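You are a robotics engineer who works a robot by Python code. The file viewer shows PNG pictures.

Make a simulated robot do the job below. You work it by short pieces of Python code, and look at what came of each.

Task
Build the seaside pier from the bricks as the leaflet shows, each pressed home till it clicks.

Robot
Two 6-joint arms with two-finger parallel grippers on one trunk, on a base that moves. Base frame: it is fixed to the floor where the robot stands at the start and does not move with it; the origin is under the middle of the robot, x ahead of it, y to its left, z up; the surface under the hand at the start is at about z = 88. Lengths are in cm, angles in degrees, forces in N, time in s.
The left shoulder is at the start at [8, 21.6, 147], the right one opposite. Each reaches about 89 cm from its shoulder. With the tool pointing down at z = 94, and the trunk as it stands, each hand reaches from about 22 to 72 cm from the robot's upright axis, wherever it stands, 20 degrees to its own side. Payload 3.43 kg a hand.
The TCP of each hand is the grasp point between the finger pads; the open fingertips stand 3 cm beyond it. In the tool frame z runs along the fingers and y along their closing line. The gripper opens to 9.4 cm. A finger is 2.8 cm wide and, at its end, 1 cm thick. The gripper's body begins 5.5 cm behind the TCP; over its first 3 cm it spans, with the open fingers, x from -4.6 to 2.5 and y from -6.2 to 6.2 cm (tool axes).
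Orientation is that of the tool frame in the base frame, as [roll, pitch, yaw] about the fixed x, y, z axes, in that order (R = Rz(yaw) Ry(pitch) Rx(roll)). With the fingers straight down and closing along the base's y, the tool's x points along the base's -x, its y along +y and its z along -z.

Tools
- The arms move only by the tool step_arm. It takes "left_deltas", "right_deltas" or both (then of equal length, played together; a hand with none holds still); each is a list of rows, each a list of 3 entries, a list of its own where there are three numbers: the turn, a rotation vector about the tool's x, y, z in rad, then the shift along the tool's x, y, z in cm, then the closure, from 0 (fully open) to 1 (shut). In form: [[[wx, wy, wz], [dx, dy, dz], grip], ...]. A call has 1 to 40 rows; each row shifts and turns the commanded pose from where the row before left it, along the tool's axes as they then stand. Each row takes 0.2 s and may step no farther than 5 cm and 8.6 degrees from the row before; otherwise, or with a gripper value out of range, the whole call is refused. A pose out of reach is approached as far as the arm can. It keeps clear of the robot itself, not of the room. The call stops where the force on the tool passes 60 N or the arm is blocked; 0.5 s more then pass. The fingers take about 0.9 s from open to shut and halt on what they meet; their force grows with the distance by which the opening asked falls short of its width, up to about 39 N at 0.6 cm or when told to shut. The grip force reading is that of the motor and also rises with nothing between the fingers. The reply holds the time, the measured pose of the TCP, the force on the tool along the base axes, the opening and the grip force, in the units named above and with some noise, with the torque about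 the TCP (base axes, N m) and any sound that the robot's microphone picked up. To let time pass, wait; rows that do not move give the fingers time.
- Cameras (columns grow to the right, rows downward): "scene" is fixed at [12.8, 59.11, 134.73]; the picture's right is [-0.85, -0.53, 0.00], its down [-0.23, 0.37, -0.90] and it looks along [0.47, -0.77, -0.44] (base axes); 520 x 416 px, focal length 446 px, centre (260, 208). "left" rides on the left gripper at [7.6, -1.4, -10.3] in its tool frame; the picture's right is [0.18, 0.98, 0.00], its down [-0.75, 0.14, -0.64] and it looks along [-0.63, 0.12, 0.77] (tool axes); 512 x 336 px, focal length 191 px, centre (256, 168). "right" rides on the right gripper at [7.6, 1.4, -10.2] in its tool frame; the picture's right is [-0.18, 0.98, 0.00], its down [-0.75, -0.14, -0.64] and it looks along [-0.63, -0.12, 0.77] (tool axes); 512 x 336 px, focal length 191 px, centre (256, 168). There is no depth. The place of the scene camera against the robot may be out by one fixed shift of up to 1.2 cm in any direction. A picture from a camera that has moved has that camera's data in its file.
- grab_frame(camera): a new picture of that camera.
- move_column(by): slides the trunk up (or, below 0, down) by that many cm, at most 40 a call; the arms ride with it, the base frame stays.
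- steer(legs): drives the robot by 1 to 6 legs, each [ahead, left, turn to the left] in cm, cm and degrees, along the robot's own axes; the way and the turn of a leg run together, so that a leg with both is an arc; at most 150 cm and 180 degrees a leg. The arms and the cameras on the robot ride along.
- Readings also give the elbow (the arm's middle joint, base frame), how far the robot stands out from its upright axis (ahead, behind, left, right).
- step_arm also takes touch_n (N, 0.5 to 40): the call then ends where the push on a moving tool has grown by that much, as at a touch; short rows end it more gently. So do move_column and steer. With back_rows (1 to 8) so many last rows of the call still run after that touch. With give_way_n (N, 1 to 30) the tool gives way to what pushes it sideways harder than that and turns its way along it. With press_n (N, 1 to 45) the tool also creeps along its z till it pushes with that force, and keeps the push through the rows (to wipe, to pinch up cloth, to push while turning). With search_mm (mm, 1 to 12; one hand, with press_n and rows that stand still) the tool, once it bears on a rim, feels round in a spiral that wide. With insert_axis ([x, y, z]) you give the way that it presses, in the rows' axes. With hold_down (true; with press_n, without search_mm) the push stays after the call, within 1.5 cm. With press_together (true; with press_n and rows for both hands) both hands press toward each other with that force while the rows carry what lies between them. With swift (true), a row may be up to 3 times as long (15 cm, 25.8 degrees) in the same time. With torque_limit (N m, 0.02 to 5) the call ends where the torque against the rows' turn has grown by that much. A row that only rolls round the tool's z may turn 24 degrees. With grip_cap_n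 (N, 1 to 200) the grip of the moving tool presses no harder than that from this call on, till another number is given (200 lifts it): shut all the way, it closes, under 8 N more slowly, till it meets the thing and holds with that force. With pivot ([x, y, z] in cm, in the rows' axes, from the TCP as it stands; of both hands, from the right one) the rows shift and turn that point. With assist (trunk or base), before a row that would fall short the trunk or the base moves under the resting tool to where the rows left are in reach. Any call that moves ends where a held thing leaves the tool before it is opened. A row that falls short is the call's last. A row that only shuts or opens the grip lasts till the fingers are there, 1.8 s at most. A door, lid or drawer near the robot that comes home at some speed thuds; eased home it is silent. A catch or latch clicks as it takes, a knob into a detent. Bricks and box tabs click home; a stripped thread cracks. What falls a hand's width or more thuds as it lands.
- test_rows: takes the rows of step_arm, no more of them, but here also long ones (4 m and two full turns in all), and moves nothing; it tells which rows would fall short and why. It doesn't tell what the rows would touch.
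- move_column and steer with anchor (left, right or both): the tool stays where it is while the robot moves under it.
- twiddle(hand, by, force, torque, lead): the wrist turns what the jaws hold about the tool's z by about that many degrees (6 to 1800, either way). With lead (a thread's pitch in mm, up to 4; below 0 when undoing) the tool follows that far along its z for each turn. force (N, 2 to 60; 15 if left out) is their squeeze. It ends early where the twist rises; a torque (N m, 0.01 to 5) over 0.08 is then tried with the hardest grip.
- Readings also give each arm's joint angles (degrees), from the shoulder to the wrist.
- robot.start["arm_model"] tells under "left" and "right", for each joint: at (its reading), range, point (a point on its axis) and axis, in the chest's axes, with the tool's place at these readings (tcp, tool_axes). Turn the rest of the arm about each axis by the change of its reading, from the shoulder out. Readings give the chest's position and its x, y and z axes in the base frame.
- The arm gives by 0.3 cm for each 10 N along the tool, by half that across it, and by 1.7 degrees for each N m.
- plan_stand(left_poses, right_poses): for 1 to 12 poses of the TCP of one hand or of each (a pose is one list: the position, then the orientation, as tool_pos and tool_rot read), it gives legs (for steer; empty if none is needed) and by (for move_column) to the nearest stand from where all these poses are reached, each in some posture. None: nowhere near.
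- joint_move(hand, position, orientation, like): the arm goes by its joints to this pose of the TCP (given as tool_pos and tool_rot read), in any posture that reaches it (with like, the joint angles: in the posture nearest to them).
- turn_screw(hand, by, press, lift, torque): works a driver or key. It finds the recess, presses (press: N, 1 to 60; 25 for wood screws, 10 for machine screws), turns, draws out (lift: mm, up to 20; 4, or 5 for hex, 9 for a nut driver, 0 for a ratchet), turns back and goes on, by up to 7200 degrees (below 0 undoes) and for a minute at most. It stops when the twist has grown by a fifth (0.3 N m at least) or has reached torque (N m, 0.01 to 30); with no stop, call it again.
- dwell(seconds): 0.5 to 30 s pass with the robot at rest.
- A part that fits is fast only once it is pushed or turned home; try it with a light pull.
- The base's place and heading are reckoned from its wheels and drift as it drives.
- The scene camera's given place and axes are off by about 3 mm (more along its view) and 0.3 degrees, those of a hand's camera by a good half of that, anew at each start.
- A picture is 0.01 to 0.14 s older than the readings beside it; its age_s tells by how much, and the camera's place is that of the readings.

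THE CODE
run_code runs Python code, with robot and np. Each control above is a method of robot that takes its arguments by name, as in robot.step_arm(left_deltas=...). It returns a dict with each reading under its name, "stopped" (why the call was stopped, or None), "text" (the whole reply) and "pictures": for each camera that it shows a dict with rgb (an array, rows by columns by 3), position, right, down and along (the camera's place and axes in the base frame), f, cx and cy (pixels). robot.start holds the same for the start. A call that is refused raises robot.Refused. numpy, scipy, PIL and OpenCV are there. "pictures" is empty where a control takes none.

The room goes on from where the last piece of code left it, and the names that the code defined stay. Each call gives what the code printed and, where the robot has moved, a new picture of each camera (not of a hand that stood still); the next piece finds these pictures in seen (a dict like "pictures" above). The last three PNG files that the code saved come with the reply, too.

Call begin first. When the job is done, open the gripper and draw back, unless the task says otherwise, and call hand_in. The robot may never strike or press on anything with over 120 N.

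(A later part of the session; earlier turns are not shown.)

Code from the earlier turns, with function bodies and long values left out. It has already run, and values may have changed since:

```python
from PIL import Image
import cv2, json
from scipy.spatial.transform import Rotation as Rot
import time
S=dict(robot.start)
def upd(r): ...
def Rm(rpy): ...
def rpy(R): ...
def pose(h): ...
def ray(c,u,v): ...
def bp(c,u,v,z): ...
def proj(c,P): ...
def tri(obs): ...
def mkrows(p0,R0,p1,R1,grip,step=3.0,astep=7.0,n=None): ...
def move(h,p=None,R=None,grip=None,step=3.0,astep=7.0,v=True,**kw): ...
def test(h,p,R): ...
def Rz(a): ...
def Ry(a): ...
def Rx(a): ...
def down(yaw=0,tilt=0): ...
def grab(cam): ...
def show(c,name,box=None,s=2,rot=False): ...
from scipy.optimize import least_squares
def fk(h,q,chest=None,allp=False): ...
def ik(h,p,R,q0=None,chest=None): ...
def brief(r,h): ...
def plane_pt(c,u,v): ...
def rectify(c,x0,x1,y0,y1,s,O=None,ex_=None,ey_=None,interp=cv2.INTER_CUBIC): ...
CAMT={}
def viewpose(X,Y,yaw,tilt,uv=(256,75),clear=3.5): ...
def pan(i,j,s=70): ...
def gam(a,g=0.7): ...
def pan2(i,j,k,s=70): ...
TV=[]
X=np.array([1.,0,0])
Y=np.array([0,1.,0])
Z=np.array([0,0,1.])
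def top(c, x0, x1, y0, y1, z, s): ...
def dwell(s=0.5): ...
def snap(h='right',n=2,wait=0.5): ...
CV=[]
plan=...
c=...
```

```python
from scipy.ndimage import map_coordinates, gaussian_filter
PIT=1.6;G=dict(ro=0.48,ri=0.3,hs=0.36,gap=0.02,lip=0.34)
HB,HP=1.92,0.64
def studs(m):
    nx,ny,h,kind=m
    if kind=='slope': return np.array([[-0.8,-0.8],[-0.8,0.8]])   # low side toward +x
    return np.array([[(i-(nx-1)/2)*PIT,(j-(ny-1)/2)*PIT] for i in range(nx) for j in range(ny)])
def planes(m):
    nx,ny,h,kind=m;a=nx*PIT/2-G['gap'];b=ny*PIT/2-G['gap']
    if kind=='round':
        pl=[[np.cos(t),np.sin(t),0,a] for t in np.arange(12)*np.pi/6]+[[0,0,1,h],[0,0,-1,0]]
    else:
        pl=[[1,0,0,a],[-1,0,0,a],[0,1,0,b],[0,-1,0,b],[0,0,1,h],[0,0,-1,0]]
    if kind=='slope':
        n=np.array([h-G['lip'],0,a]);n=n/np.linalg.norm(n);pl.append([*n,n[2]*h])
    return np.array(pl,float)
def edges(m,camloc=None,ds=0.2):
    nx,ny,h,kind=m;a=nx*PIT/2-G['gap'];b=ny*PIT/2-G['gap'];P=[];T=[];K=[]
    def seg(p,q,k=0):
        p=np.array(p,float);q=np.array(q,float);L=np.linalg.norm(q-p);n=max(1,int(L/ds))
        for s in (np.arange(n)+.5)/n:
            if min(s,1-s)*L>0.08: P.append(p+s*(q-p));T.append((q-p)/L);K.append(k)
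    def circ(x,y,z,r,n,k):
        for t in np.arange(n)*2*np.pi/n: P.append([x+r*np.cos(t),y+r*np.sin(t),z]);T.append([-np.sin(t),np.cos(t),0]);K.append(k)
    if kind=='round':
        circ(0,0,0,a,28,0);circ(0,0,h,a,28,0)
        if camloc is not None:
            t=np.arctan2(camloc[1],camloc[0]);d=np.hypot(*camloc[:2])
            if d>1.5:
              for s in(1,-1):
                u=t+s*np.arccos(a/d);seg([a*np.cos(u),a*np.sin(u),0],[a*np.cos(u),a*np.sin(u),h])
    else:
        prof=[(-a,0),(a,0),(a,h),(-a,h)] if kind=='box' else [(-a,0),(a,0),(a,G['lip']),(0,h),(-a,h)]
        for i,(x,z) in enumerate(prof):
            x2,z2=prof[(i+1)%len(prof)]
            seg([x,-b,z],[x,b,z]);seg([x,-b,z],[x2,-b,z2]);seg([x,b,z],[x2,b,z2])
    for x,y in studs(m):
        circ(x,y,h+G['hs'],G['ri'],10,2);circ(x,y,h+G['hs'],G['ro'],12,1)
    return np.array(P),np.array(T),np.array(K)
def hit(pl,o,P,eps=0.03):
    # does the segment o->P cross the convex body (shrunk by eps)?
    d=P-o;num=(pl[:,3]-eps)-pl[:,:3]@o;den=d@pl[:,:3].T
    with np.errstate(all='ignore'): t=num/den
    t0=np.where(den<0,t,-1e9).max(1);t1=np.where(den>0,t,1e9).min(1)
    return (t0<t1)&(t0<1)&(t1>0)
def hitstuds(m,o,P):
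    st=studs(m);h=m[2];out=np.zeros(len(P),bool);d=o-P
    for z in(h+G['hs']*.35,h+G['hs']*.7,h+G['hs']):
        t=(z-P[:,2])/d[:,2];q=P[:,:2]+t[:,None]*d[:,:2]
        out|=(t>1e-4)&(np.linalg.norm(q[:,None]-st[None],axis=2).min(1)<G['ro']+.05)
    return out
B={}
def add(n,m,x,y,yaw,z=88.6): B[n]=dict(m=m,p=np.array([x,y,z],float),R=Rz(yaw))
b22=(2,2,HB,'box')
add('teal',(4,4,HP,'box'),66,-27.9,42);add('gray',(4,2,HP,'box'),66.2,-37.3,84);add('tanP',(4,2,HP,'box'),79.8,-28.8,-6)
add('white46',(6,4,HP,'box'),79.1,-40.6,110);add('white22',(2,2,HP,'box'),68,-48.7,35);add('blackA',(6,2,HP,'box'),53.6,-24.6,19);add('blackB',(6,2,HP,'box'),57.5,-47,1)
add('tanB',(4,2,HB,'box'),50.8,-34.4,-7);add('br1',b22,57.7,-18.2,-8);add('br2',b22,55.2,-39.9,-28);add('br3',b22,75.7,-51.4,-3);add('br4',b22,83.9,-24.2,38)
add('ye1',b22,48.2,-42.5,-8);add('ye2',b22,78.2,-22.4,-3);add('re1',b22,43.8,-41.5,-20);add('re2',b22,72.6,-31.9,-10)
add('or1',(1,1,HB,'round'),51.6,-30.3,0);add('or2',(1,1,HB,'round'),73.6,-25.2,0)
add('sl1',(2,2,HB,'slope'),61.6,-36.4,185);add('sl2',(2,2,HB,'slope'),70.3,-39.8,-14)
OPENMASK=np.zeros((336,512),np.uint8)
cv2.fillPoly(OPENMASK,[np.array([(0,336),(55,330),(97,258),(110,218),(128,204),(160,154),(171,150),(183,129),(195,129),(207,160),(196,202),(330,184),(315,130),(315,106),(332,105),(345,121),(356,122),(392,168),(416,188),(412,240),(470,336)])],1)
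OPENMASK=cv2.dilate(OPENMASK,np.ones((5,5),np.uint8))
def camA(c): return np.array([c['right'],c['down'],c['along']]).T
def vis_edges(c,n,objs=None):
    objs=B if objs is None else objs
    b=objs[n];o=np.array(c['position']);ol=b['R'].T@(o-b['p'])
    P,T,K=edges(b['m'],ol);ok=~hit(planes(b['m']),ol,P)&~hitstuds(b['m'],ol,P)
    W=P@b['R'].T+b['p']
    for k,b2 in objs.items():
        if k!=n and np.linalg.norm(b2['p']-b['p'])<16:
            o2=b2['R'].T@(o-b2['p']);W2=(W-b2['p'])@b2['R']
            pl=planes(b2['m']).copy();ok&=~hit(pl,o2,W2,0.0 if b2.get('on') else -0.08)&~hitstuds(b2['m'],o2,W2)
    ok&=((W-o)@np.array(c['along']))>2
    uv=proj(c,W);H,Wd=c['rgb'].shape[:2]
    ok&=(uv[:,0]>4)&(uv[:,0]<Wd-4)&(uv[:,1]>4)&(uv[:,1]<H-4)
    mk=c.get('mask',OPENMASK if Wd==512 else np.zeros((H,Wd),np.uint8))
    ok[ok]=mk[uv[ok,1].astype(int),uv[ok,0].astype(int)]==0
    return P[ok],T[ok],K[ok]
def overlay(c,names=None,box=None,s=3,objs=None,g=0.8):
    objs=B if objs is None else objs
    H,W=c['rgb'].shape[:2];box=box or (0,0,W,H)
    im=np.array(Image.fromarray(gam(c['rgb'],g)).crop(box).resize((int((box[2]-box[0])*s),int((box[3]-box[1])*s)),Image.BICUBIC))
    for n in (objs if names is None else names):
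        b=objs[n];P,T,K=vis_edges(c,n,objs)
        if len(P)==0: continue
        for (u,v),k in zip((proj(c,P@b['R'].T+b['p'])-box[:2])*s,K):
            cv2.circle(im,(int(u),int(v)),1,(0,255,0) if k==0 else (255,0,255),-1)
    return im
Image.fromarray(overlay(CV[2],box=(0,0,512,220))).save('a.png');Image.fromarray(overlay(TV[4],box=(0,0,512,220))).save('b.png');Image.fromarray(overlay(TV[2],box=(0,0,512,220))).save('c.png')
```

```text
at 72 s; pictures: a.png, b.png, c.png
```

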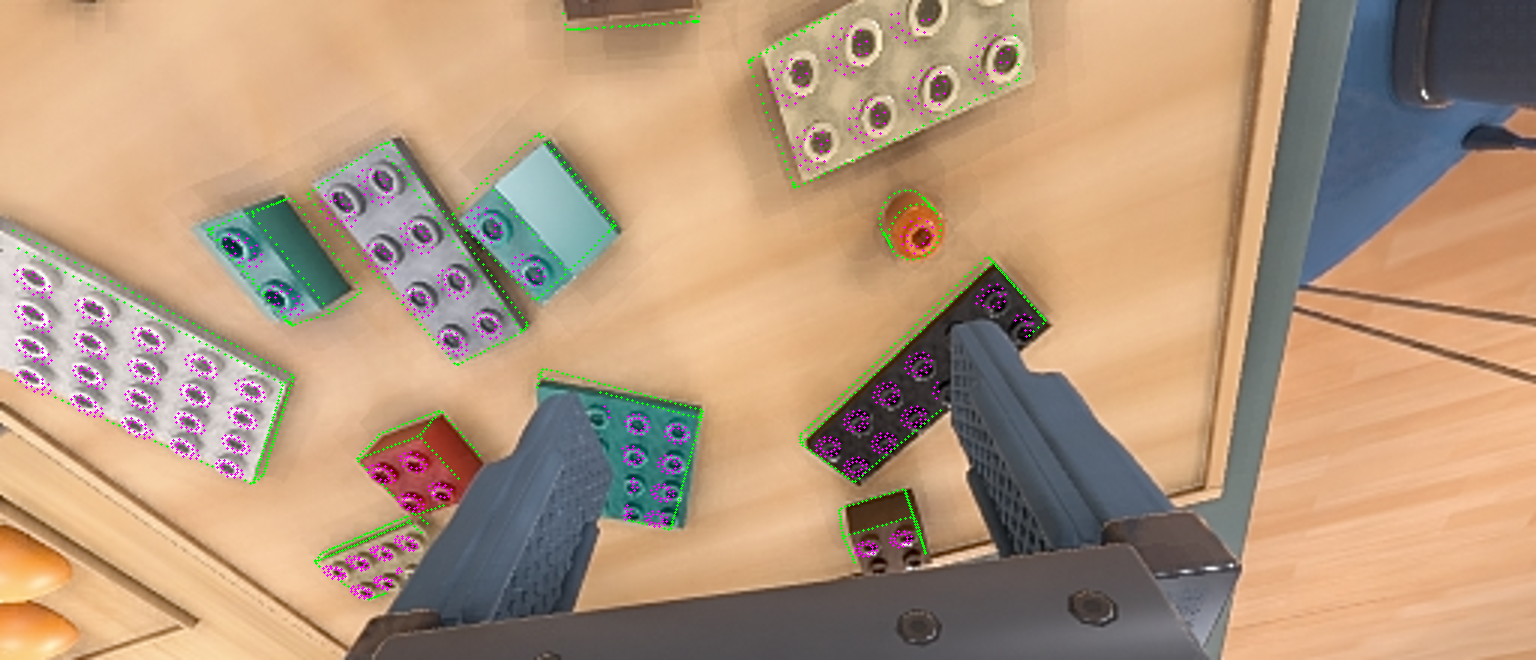

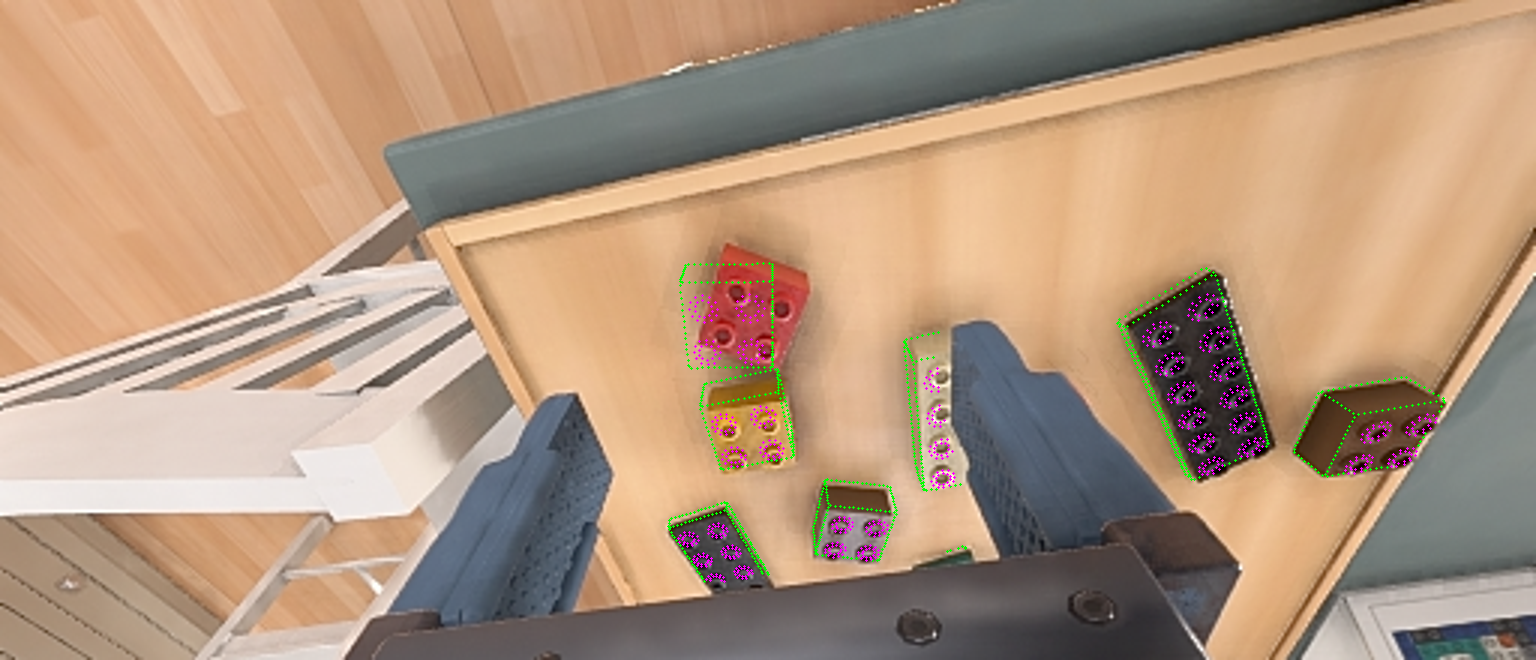

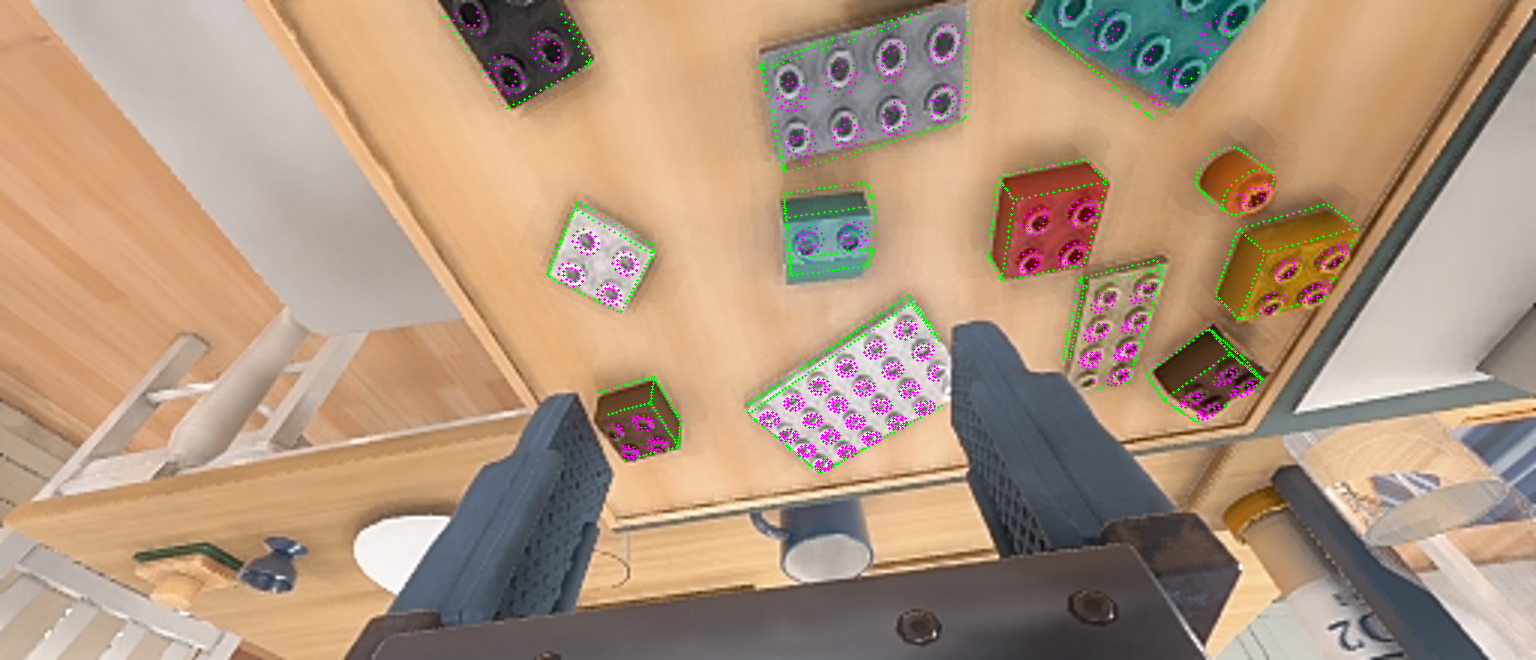

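```python
B['re1']['p'][:2]=[43.7,-40.4];B['re1']['R']=Rz(10)
def prep(c):
    if 'fl' not in c:
        a=(c['rgb'].astype(np.float32)/255)**0.75*255
        c['fl']=cv2.GaussianBlur(a,(0,0),0.6)
    return c['fl']
def measure(c,n,rng,objs=None,kinds=(0,1,2),thr=5):
    objs=B if objs is None else objs
    b=objs[n];P,T,K=vis_edges(c,n,objs);s=np.isin(K,kinds);P,T,K=P[s],T[s],K[s]
    if len(P)==0: return None
    W=P@b['R'].T+b['p'];uv=proj(c,W);t=proj(c,W+0.01*T@b['R'].T)-uv;tl=np.linalg.norm(t,axis=1);t/=tl[:,None]+1e-12
    N=np.stack([t[:,1],-t[:,0]],1);o=np.arange(-rng-.75,rng+.76,0.25)
    im=prep(c);pr=0
    for dt in(-.5,.5):
        q=(uv+dt*t)[:,None]+o[None,:,None]*N[:,None]-0.5
        pr=pr+np.stack([map_coordinates(im[...,k],[q[...,1],q[...,0]],order=1,mode='nearest') for k in range(3)],-1)/2
    d=pr[:,4:]-pr[:,:-4];oo=o[2:-2];g=np.linalg.norm(d,axis=2)/1.732
    # polarity for stud holes: dark inside
    hole=K==2
    if hole.any():
        rad=np.stack([T[:,1],-T[:,0],0*T[:,0]],1)@b['R'].T
        sg=np.sign(((proj(c,W+0.01*rad)-uv)*N).sum(1))
        g[hole]=np.maximum(d[hole].mean(2)*sg[hole,None],0)
    loc=(g[:,1:-1]>=g[:,:-2])&(g[:,1:-1]>g[:,2:])
    sc_=np.where(loc,g[:,1:-1]*np.exp(-0.5*(oo[1:-1]/(0.7*rng))**2),0);i=sc_.argmax(1)+1;r=np.arange(len(P))
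    g0,g1,g2=g[r,i-1],g[r,i],g[r,i+1]
    off=oo[i]+0.25*0.5*(g0-g2)/np.minimum(g0-2*g1+g2,-1e-6)
    ok=(sc_.max(1)>0)&(g1>thr)
    w=np.minimum(g1/25,1)*np.minimum(tl*100*0.2/1.5,1)**.5
    return dict(P=P[ok],T=T[ok],K=K[ok],W=W[ok],N=N[ok],off=off[ok],w=w[ok],uv=uv[ok],ntot=len(P))
def dproj(c,W,N):
    A=camA(c);q=(W-c['position'])@A;f=c['f']
    Jc=np.stack([N[:,0]*f/q[:,2],N[:,1]*f/q[:,2],-(N[:,0]*q[:,0]+N[:,1]*q[:,1])*f/q[:,2]**2],1)
    return Jc@A.T
def setcam(c,p,A): c['position']=np.array(p);c['right'],c['down'],c['along']=A[:,0].copy(),A[:,1].copy(),A[:,2].copy()
def orth(A): u,s,v=np.linalg.svd(A);return u@v
def keep(c):
    if 'p0' not in c: c['p0']=np.array(c['position']);c['A0']=orth(camA(c));setcam(c,c['p0'],c['A0'])
    return c
def BA(cams,names,rng,sig,freecam=True,geo=True,intr=False,camprior=(0.15,0.003),kinds=(0,1,2)):
    nb=len(names);nc=len(cams);NG=9;n=3*nb+6*nc+NG;H=np.zeros((n,n));g=np.zeros(n);res=[]
    for ci,c in enumerate(cams):
        for bi,nm in enumerate(names):
            m=measure(c,nm,rng,kinds=kinds)
            if m is None or len(m['P'])<5: continue
            b=B[nm];Jw=dproj(c,m['W'],m['N']);K=m['K'];P=m['P'];T=m['T'];Jl=Jw@b['R']
            rad=np.stack([T[:,1],-T[:,0],0*T[:,0]],1)
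            a_=b['m'][0]*.8-G['gap'];b_=b['m'][1]*.8-G['gap']
            dg=-np.stack([np.sign(P[:,0])*(np.abs(P[:,0])>a_-1e-3),np.sign(P[:,1])*(np.abs(P[:,1])>b_-1e-3),0*P[:,0]],1)*(K==0)[:,None]*(b['m'][3]!='round')
            xy=(m['uv']-[c['cx'],c['cy']])/c['f'];xn=(xy*m['N']).sum(1)
            J=np.c_[Jw[:,0],Jw[:,1],(Jw*np.cross(Z,m['W']-b['p'])).sum(1),-Jw,-np.cross(m['W']-c['position'],Jw),
                    Jw[:,2],Jw[:,2]*(K>0),(Jl*rad).sum(1)*(K==1),(Jl*rad).sum(1)*(K==2),(Jl*dg).sum(1),m['N'],xn,xn*(xy**2).sum(1)*c['f']]
            idx=np.r_[3*bi+np.arange(3),3*nb+6*ci+np.arange(6),3*nb+6*nc+np.arange(NG)]
            w=m['w']/(1+(m['off']/sig)**2);res.append(m['off'])
            H[np.ix_(idx,idx)]+=J.T@(J*w[:,None]);g[idx]+=J.T@(w*m['off'])
        i=3*nb+6*ci
        if freecam:
            wp=np.r_[[1/camprior[0]**2]*3,[1/camprior[1]**2]*3]
            e=np.r_[c['p0']-c['position'],Rot.from_matrix(c['A0']@camA(c).T).as_rotvec()]
            H[i+np.arange(6),i+np.arange(6)]+=wp;g[i:i+6]+=wp*e
        else: H[i+np.arange(6),i+np.arange(6)]+=1e14
    i=3*nb+6*nc
    if not geo: H[i+np.arange(1,5),i+np.arange(1,5)]+=1e14
    if not intr: H[i+np.arange(5,9),i+np.arange(5,9)]+=1e14
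    x=np.linalg.solve(H+1e-3*np.eye(n),g)
    if intr: print('intr',np.round(x[i+5:],4).tolist());return
    for bi,nm in enumerate(names):
        B[nm]['p']=B[nm]['p']+[x[3*bi],x[3*bi+1],x[i]]
        if B[nm]['m'][3]!='round': B[nm]['R']=Rz(np.degrees(x[3*bi+2]))@B[nm]['R']
    for ci,c in enumerate(cams):
        d=x[3*nb+6*ci:][:6];setcam(c,c['position']+d[:3],Rot.from_rotvec(d[3:]).as_matrix()@camA(c))
    for k,v in zip(('hs','ro','ri','gap'),x[i+1:i+5]): G[k]+=v
    res=np.concatenate(res);print(rng,len(res),'med',round(np.median(abs(res)),3),'z',round(B[names[0]]['p'][2],3),{k:round(float(v),3) for k,v in G.items()})
cams=[keep(c) for c in CV+TV]
names=list(B)
t0=time.time()
for rng in(5,5,4,4,3,3): BA(cams,names,rng,rng/2,geo=False,kinds=(0,2))
for rng in(2,2,1.5,1.5,1.25,1.25,1.25): BA(cams,names,rng,0.5)
BA(cams,names,1.25,0.5,intr=True)
print(time.time()-t0)
Image.fromarray(overlay(CV[2],box=(0,0,512,220))).save('a.png');Image.fromarray(overlay(TV[4],box=(0,0,512,220))).save('b.png');Image.fromarray(overlay(TV[2],box=(0,0,512,220))).save('c.png')
```

```text
5 33817 med 1.286 z 88.455 {'ro': 0.48, 'ri': 0.3, 'hs': 0.36, 'gap': 0.02, 'lip': 0.34}
5 34101 med 0.772 z 88.521 {'ro': 0.48, 'ri': 0.3, 'hs': 0.36, 'gap': 0.02, 'lip': 0.34}
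4 33925 med 0.47 z 88.604 {'ro': 0.48, 'ri': 0.3, 'hs': 0.36, 'gap': 0.02, 'lip': 0.34}
4 33881 med 0.372 z 88.628 {'ro': 0.48, 'ri': 0.3, 'hs': 0.36, 'gap': 0.02, 'lip': 0.34}
3 33682 med 0.327 z 88.645 {'ro': 0.48, 'ri': 0.3, 'hs': 0.36, 'gap': 0.02, 'lip': 0.34}
3 33667 med 0.31 z 88.649 {'ro': 0.48, 'ri': 0.3, 'hs': 0.36, 'gap': 0.02, 'lip': 0.34}
2 46471 med 0.32 z 88.699 {'ro': 0.461, 'ri': 0.277, 'hs': 0.392, 'gap': 0.031, 'lip': 0.34}
2 46408 med 0.25 z 88.707 {'ro': 0.453, 'ri': 0.272, 'hs': 0.4, 'gap': 0.033, 'lip': 0.34}
1.5 45614 med 0.232 z 88.714 {'ro': 0.456, 'ri': 0.27, 'hs': 0.403, 'gap': 0.034, 'lip': 0.34}
1.5 45540 med 0.227 z 88.718 {'ro': 0.458, 'ri': 0.27, 'hs': 0.405, 'gap': 0.035, 'lip': 0.34}
1.25 44660 med 0.218 z 88.723 {'ro': 0.461, 'ri': 0.27, 'hs': 0.408, 'gap': 0.035, 'lip': 0.34}
1.25 44555 med 0.214 z 88.724 {'ro': 0.463, 'ri': 0.27, 'hs': 0.41, 'gap': 0.035, 'lip': 0.34}
1.25 44536 med 0.213 z 88.725 {'ro': 0.464, 'ri': 0.269, 'hs': 0.41, 'gap': 0.035, 'lip': 0.34}
intr [0.0205, 0.313, 0.2931, 0.0001]
92.72513175010681
at 72 s; pictures: a.png, b.png, c.png
```

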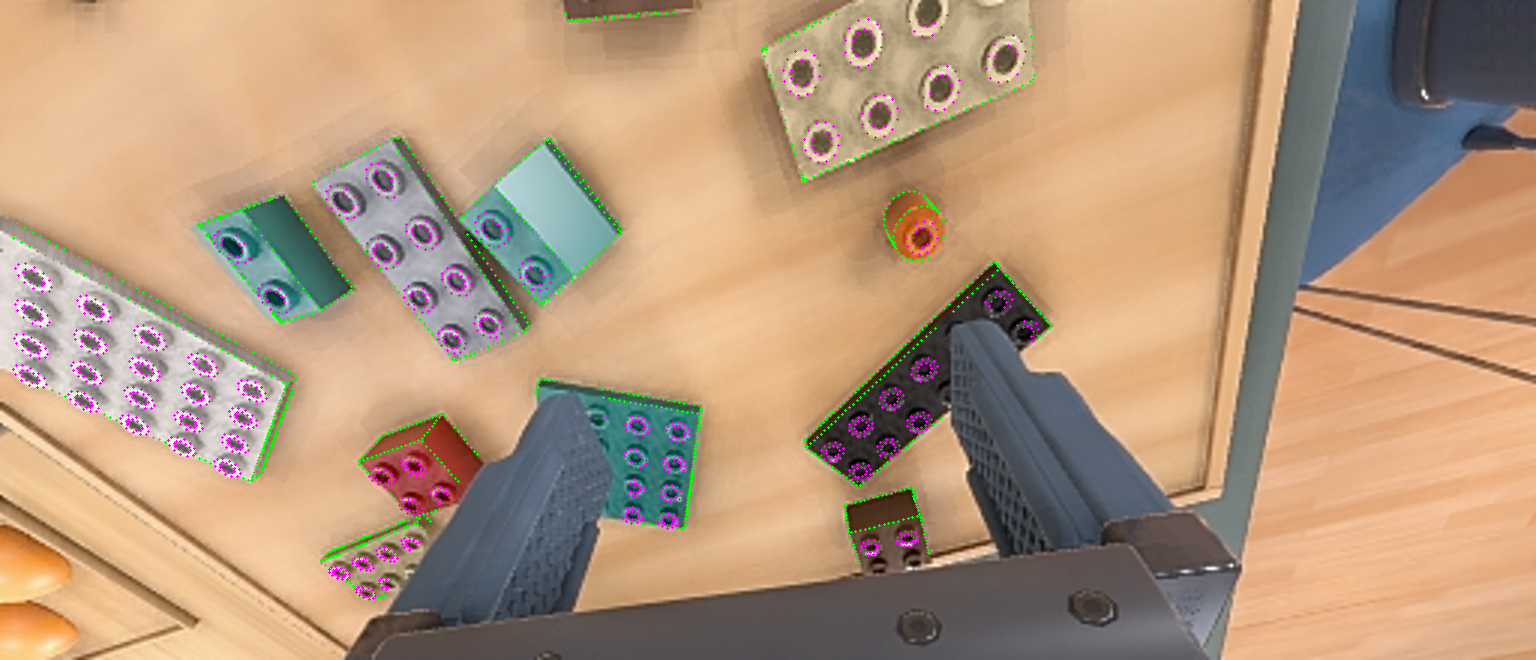

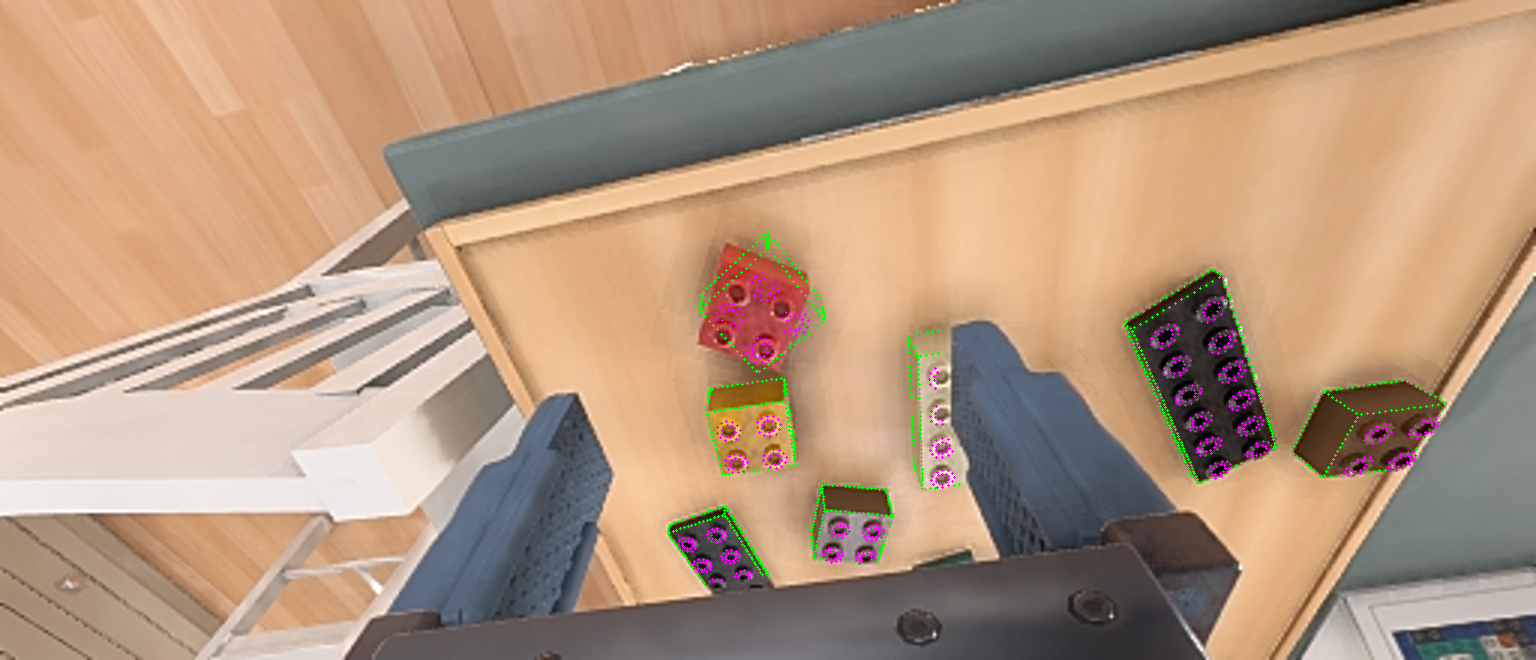

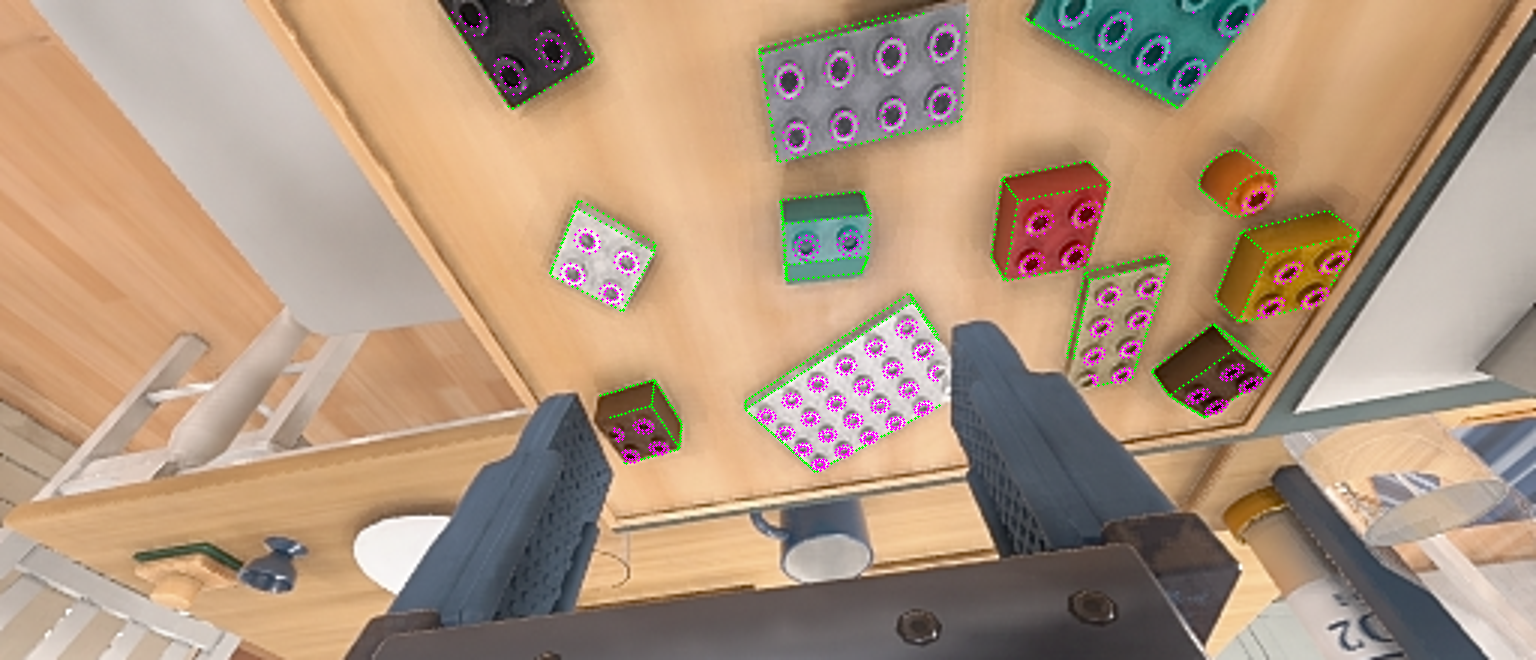

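```python
B['re1']['R']=Rz(-42)
for rng in(4,3,2): BA(cams,['re1'],rng,rng/2,geo=False,freecam=False,kinds=(0,2))
B['re1']['p'][2]=B['teal']['p'][2]
for rng in(1.5,1.25,1.25): BA(cams,names,rng,0.5)
def handeye(cs,src):
    def f(x):
        Rw=Rot.from_rotvec(x[6:9]).as_matrix();out=[]
        for c in cs:
            p,R=src(c)
            pc=Rw@(p+R@x[:3]-[58,-32,100])+[58,-32,100]+x[9:12];Ac=Rw@R@(src.A)@Rot.from_rotvec(x[3:6]).as_matrix()
            # compare at a point 18 cm in front of the camera, where it matters
            fpt=np.array([0,-3,18.])
            out+=list(pc+Ac@fpt-c['position']-camA(c)@fpt)+list(10*Rot.from_matrix(Ac@camA(c).T).as_rotvec())
        return np.array(out)
    s=least_squares(f,np.r_[CAMT['right'][0],np.zeros(9)]);r=s.fun.reshape(-1,6)
    print(src.__name__,np.round(s.x[:3],3).tolist(),np.degrees(s.x[3:9]),s.x[9:],'rms',np.round(r.std(0)[:3],3).tolist(),np.degrees(r.std(0)[3:]/10));return s.x
A_n=orth(CAMT['right'][1]);t_n=np.array([7.6,1.4,-10.2])
def s_tool(c): return c['tool']
def s_fk(c): return fk('right',c['q'])
def s_cam(c): R=c['A0']@A_n.T; return c['p0']-R@t_n,R
def s_avg(c):
    a=[s_tool(c),s_fk(c),s_cam(c)];return np.mean([x[0] for x in a],0),orth(np.mean([x[1] for x in a],0))
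HE={}
for s_ in(s_tool,s_fk,s_cam,s_avg): s_.A=A_n;HE[s_.__name__]=handeye(CV,s_)
for n,b in B.items(): print(n,b['p'],round(rpy(b['R'])[2],1))
```

```text
4 856 med 2.526 z 88.705 {'ro': 0.464, 'ri': 0.269, 'hs': 0.41, 'gap': 0.035, 'lip': 0.34}
3 964 med 1.077 z 88.738 {'ro': 0.464, 'ri': 0.269, 'hs': 0.41, 'gap': 0.035, 'lip': 0.34}
2 958 med 0.21 z 88.728 {'ro': 0.464, 'ri': 0.269, 'hs': 0.41, 'gap': 0.035, 'lip': 0.34}
1.5 45841 med 0.217 z 88.724 {'ro': 0.462, 'ri': 0.27, 'hs': 0.41, 'gap': 0.036, 'lip': 0.34}
1.25 45153 med 0.211 z 88.724 {'ro': 0.464, 'ri': 0.27, 'hs': 0.411, 'gap': 0.036, 'lip': 0.34}
1.25 45119 med 0.21 z 88.725 {'ro': 0.464, 'ri': 0.269, 'hs': 0.411, 'gap': 0.036, 'lip': 0.34}
s_tool [7.609, 1.542, -10.468] [ 0.12 -0.28  0.09  0.01 -0.01  0.24] [-0.1  -0.   -0.33] rms [0.076, 0.047, 0.036] [0.08 0.05 0.08]
s_fk [7.592, 1.522, -10.368] [ 0.11 -0.21  0.03 -0.01  0.01  0.17] [-0.13 -0.04 -0.24] rms [0.026, 0.024, 0.031] [0.04 0.05 0.05]
s_cam [7.58, 1.418, -10.205] [ 0.09  0.05 -0.39  0.09 -0.07 -0.32] [-0.02 -0.01  0.  ] rms [0.049, 0.08, 0.061] [0.06 0.07 0.06]
s_avg [7.594, 1.494, -10.346] [ 0.11 -0.15 -0.09  0.03 -0.02  0.03] [-0.08 -0.02 -0.19] rms [0.033, 0.03, 0.026] [0.03 0.05 0.03]
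teal [ 65.86 -27.72  88.72] 48.2
gray [ 65.93 -37.37  88.72] 80.6
tanP [ 79.46 -28.71  88.72] -6.7
white46 [ 78.8  -40.69  88.72] 108.2
white22 [ 67.88 -48.58  88.72] 35.7
blackA [ 53.54 -24.48  88.72] 19.0
blackB [ 57.49 -46.99  88.72] 2.5
tanB [ 50.51 -34.38  88.72] -9.2
br1 [ 57.47 -18.43  88.72] -11.1
br2 [ 55.11 -40.09  88.72] -26.7
br3 [ 75.76 -51.41  88.72] -2.3
br4 [ 83.5  -24.1   88.72] 40.5
ye1 [ 48.37 -42.45  88.72] -11.7
ye2 [ 78.32 -22.45  88.72] -5.8
re1 [ 43.66 -40.6   88.72] -40.4
re2 [ 72.6  -31.85  88.72] -10.6
or1 [ 51.56 -30.32  88.72] 0.0
or2 [ 73.66 -25.17  88.72] 0.0
sl1 [ 61.48 -36.23  88.72] -175.8
sl2 [ 70.4  -40.05  88.72] -15.5
at 72 s; pictures: none, as the robot has not moved
```

```python
xh=HE['s_fk'];TC=xh[:3].copy();AC=A_n@Rot.from_rotvec(xh[3:6]).as_matrix()
Rw=Rot.from_rotvec(xh[6:9]).as_matrix()
for b in B.values():
    b['p']=Rw.T@(b['p']-[58,-32,100]-xh[9:12])+[58,-32,100];b['R']=Rz(rpy(Rw.T@b['R'])[2])
ZT=np.mean([b['p'][2] for b in B.values()]);print(ZT)
for b in B.values(): b['p'][2]=ZT
def pose(h):
    p,R=fk(h,S[h+'_joint angles']);return p,orth(R)
_snap=snap
def snap(h='right',n=2,wait=0.5):
    c=_snap(h,n,wait)
    if h=='right':
        p,R=c['tool'];c['given']=(np.array(c['position']),camA(c));setcam(c,p+R@TC,R@AC)
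    return keep(c)
move('right',[44,-22,100],down(60,0))
move('right',[40,-10,100],down(90,0))
c=snap();show(c,'a.png',(0,0,512,260),3)
print(robot.plan_stand(right_poses=[[83.5,-24.1,92,180,0,180],[75.8,-51.4,92,180,0,180],[78.8,-40.7,92,180,0,180],[62,15,92,180,0,180]]))
```

```text
88.96975123800361
right t 73.9 pos [43.88, -21.96, 100.29] rot [-179.9, -0.1, -119.6] F [-0.6, 0.2, 0.2] w 9.39 g 0.1  
right t 75.3 pos [39.93, -10.01, 100.13] rot [-179.9, 0.0, -90.4] F [-1.0, -1.0, 1.1] w 9.39 g 0.2  
{'stopped': None, 'text': 'legs: [[15.0, 0.0, 0.0], [0.0, 0.0, 15.0]]\nby: -10.0', 'legs': [[15.0, 0.0, 0.0], [0.0, 0.0, 15.0]], 'by': -10.0, 'pictures': {}}
at 76 s; pictures: scene, right, a.png
```

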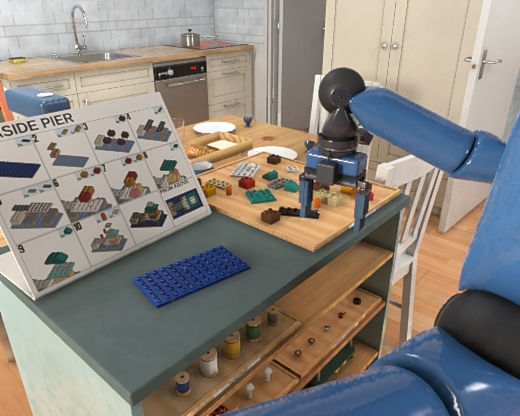

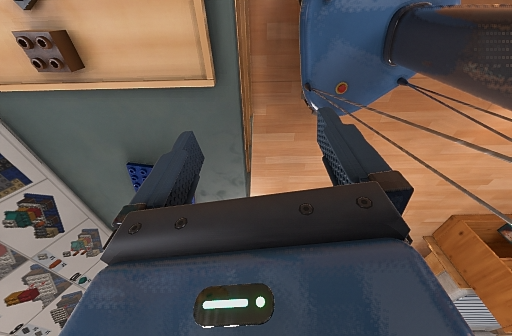

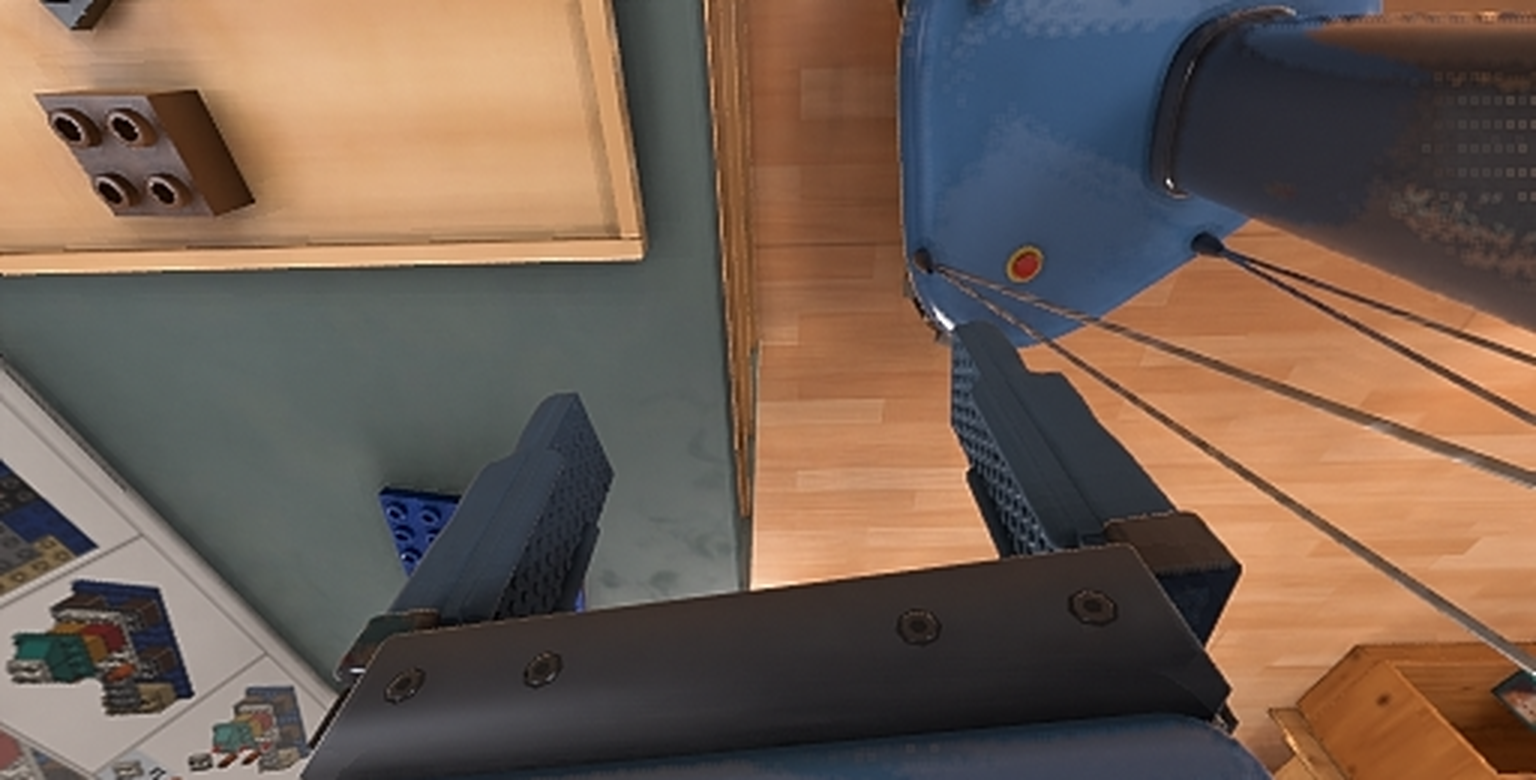

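```python
cb1=c
move('right',[38,-26,100],down(100,0));cb2=snap();show(cb2,'a.png',(0,0,512,260),3)
move('right',[36,-20,100],down(150,0));cb3=snap();show(cb3,'b.png',(0,0,512,260),3)
for z in(0,10,20,30): print(z,[bp(cb1,u/3,v/3,z)[:2] for u,v in[(897,20),(902,280),(940,335),(925,262),(1205,243),(755,400),(1025,263)]])
print(bp(cb1,705/3,20/3,88),bp(cb1,735/3,520/3,88))
```

```text
right t 77.4 pos [38.42, -25.78, 99.84] rot [-179.9, 0.5, -80.0] F [0.0, 0.1, -0.6] w 9.39 g 0.1  
right t 79.9 pos [35.73, -19.87, 99.97] rot [179.7, -0.2, -29.8] F [0.2, 0.4, 0.5] w 9.39 g 0.1  
0 [array([ 20.01, -14.64]), array([21.07, 23.47]), array([14.07, 35.95]), array([16.72, 20.98]), array([-33.19,  27.45]), array([53.78, 43.27]), array([-1.48, 24.76])]
10 [array([ 21.67, -14.93]), array([22.63, 19.74]), array([16.27, 31.09]), array([18.68, 17.47]), array([-26.71,  23.35]), array([52.37, 37.74]), array([ 2.13, 20.91])]
20 [array([ 23.33, -15.21]), array([24.19, 16.  ]), array([18.47, 26.22]), array([20.64, 13.96]), array([-20.23,  19.26]), array([50.97, 32.21]), array([ 5.73, 17.05])]
30 [array([ 24.99, -15.49]), array([25.76, 12.27]), array([20.66, 21.35]), array([22.59, 10.45]), array([-13.75,  15.16]), array([49.57, 26.69]), array([ 9.34, 13.2 ])]
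[ 40.23 -18.23  88.  ] [43.96  1.36 88.  ]
at 80 s; pictures: scene, right, a.png, b.png
```

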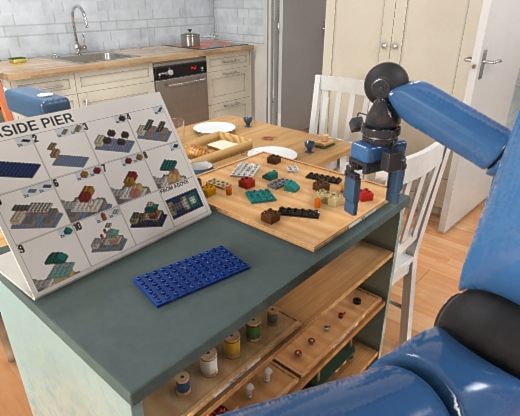

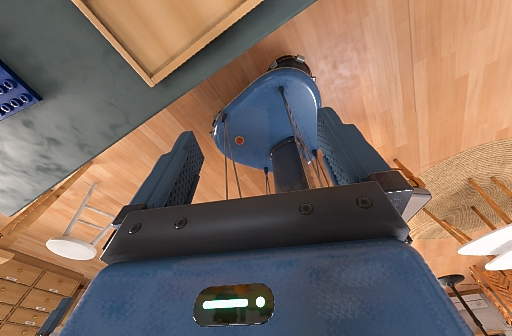

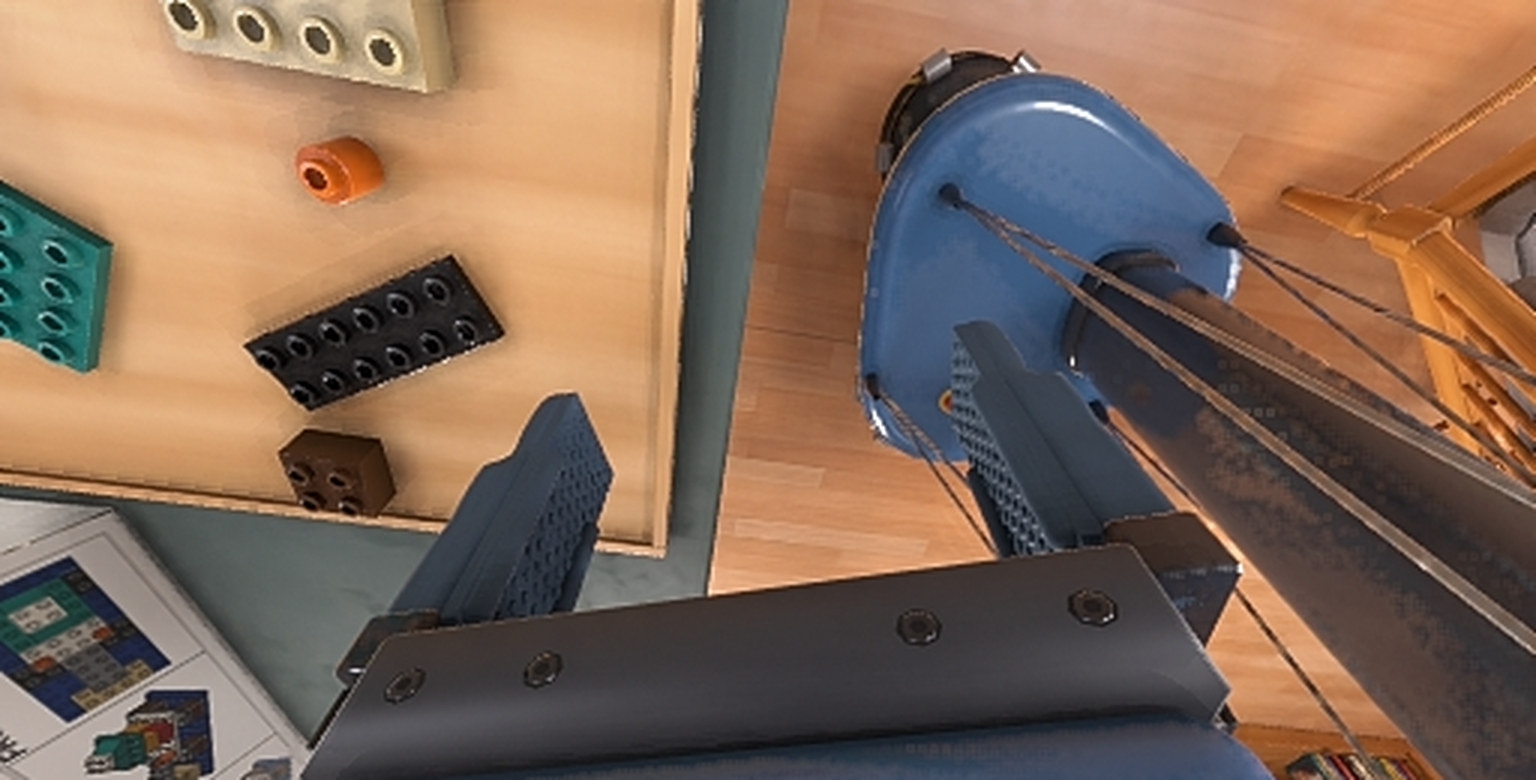

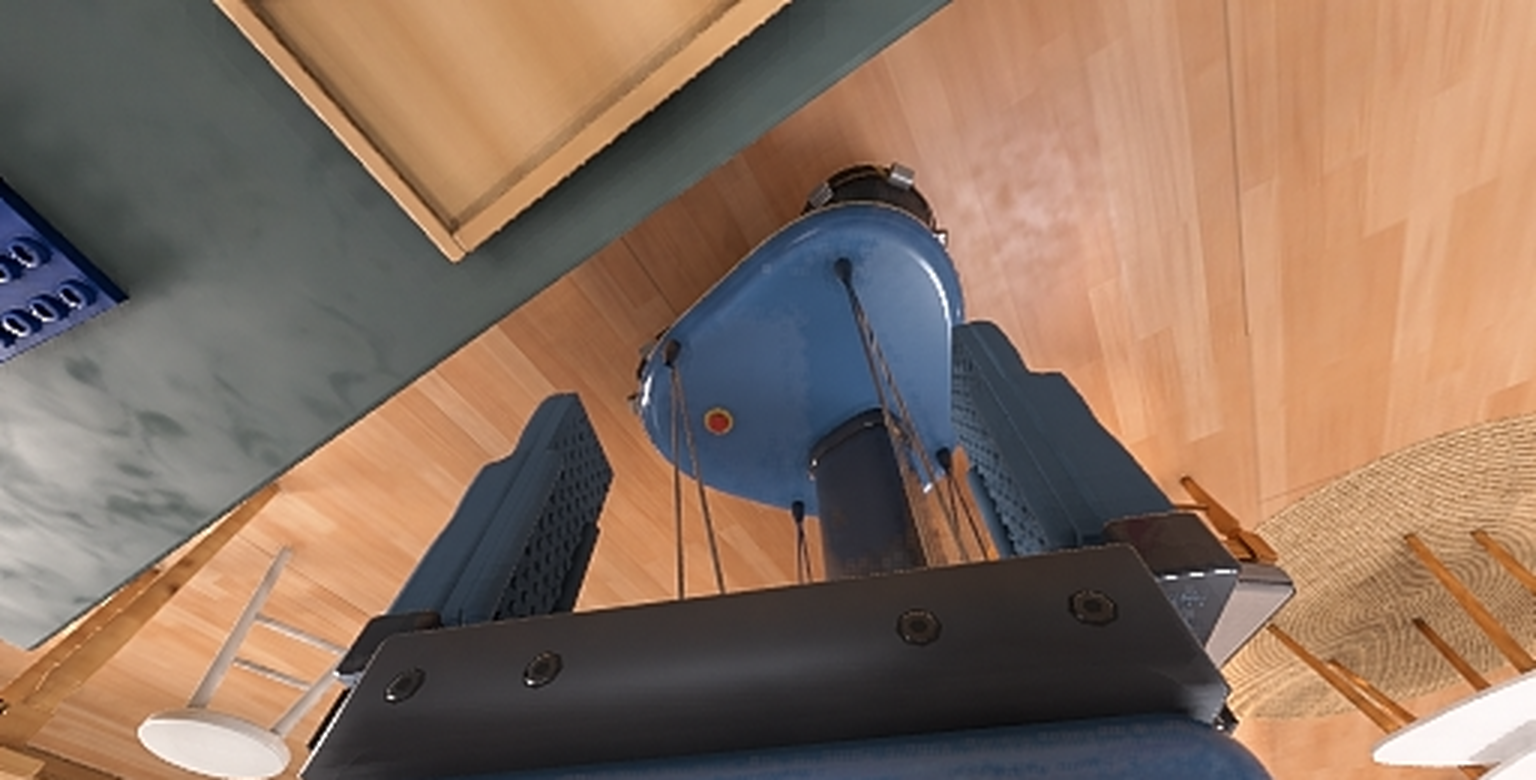

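```python
for a,b in[((935,65),(900,177)),((885,157),(822,193)),((1025,62),(942,235)),((948,192),(843,267)),((872,383),(672,350))]:
    p=tri([(cb2,a[0]/3,a[1]/3),(cb3,b[0]/3,b[1]/3)]);print(p,proj(cb2,p)*3,proj(cb3,p)*3)
for z in(10,20): print([bp(cb2,u/3,v/3,z)[:2] for u,v in[(875,155),(885,110),(925,52),(980,50),(860,300),(858,390)]])
print([bp(cb2,u/3,v/3,88.2)[:2] for u,v in[(787,10),(710,590)]],[bp(cb3,u/3,v/3,88.2)[:2] for u,v in[(950,2),(280,475)]])
print(S['stands out'])
```

```text
[ 16.48 -28.82  15.53] [[935.7   65.36]] [[899.85 176.23]]
[ 22.61 -19.02  18.59] [[883.83 156.52]] [[822.4  194.29]]
[  6.11 -29.23  18.29] [[1022.83   61.21]] [[942.57 236.95]]
[ 15.16 -16.21  26.97] [[948.36 192.18]] [[842.9  266.62]]
[22.46 10.89 27.81] [[871.77 382.88]] [[672.1  350.26]]
[array([ 22.5 , -17.86]), array([ 21.65, -23.49]), array([ 16.93, -30.03]), array([  9.42, -30.14]), array([22.79,  4.23]), array([21.59, 22.04])]
[array([ 24.07, -19.44]), array([ 23.31, -24.5 ]), array([ 19.06, -30.39]), array([ 12.3 , -30.49]), array([24.33,  0.45]), array([23.25, 16.48])]
[array([ 37.75, -33.89]), array([42.03, -8.52])] [array([ 38.54, -29.49]), array([44.41,  3.75])]
[44.3, 33.2, 61.1, 30.4]
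at 80 s; pictures: none, as the robot has not moved
```

```python
move('right',[40,-28,100],down(70,0))
move('right',[42,-32,100],down(0,0))
r=upd(robot.steer(legs=[[12.0,0,0]],touch_n=10));print(r['text'])
```

```text
right t 83.1 pos [40.31, -27.96, 99.91] rot [180.0, 0.2, -110.0] F [-0.5, 0.7, 0.0] w 9.39 g 0.1  
right t 85.6 pos [41.86, -31.98, 99.91] rot [-179.9, 0.0, -179.9] F [0.1, 0.2, 0.4] w 9.39 g 0.0  
time: 88.5
left_tool_pos: [36.25, 56.18, 96.04]
left_tool_rot: [180.0, 0.1, -115.2]
left_wrist_force: [-0.5, -0.4, 0.0]
left_torque: [0.03, -0.03, -0.01]
left_width: 9.42
left_grip_force: 0.2
left_joint angles: [65.0, 4.5, 0.0, 101.7, 0.1, -106.0, -0.2]
left_elbow: [22.82, 27.59, 111.32]
right_tool_pos: [54.06, -31.86, 99.82]
right_tool_rot: [-179.9, 0.0, -179.6]
right_wrist_force: [1.0, -0.2, -0.6]
right_torque: [-0.02, 0.03, 0.04]
right_width: 9.39
right_grip_force: 0.1
right_joint angles: [17.0, 1.9, 0.0, 112.2, -0.1, -114.1, -17.3]
right_elbow: [25.01, -23.12, 110.96]
trunk travel left (down, up): [-80.1, 3.9]
robot x, y, heading: [12.37, -0.19, -0.1]
stands out: [46.9, 37.0, 61.1, 38.1]
chest position: [12.3, -0.03, 147.0]
chest axes: [[1.0, 0.0013, -0.0011], [-0.0013, 1.0, 0.0], [0.0011, 0.0, 1.0]]
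at 88 s; pictures: scene, right, left
```

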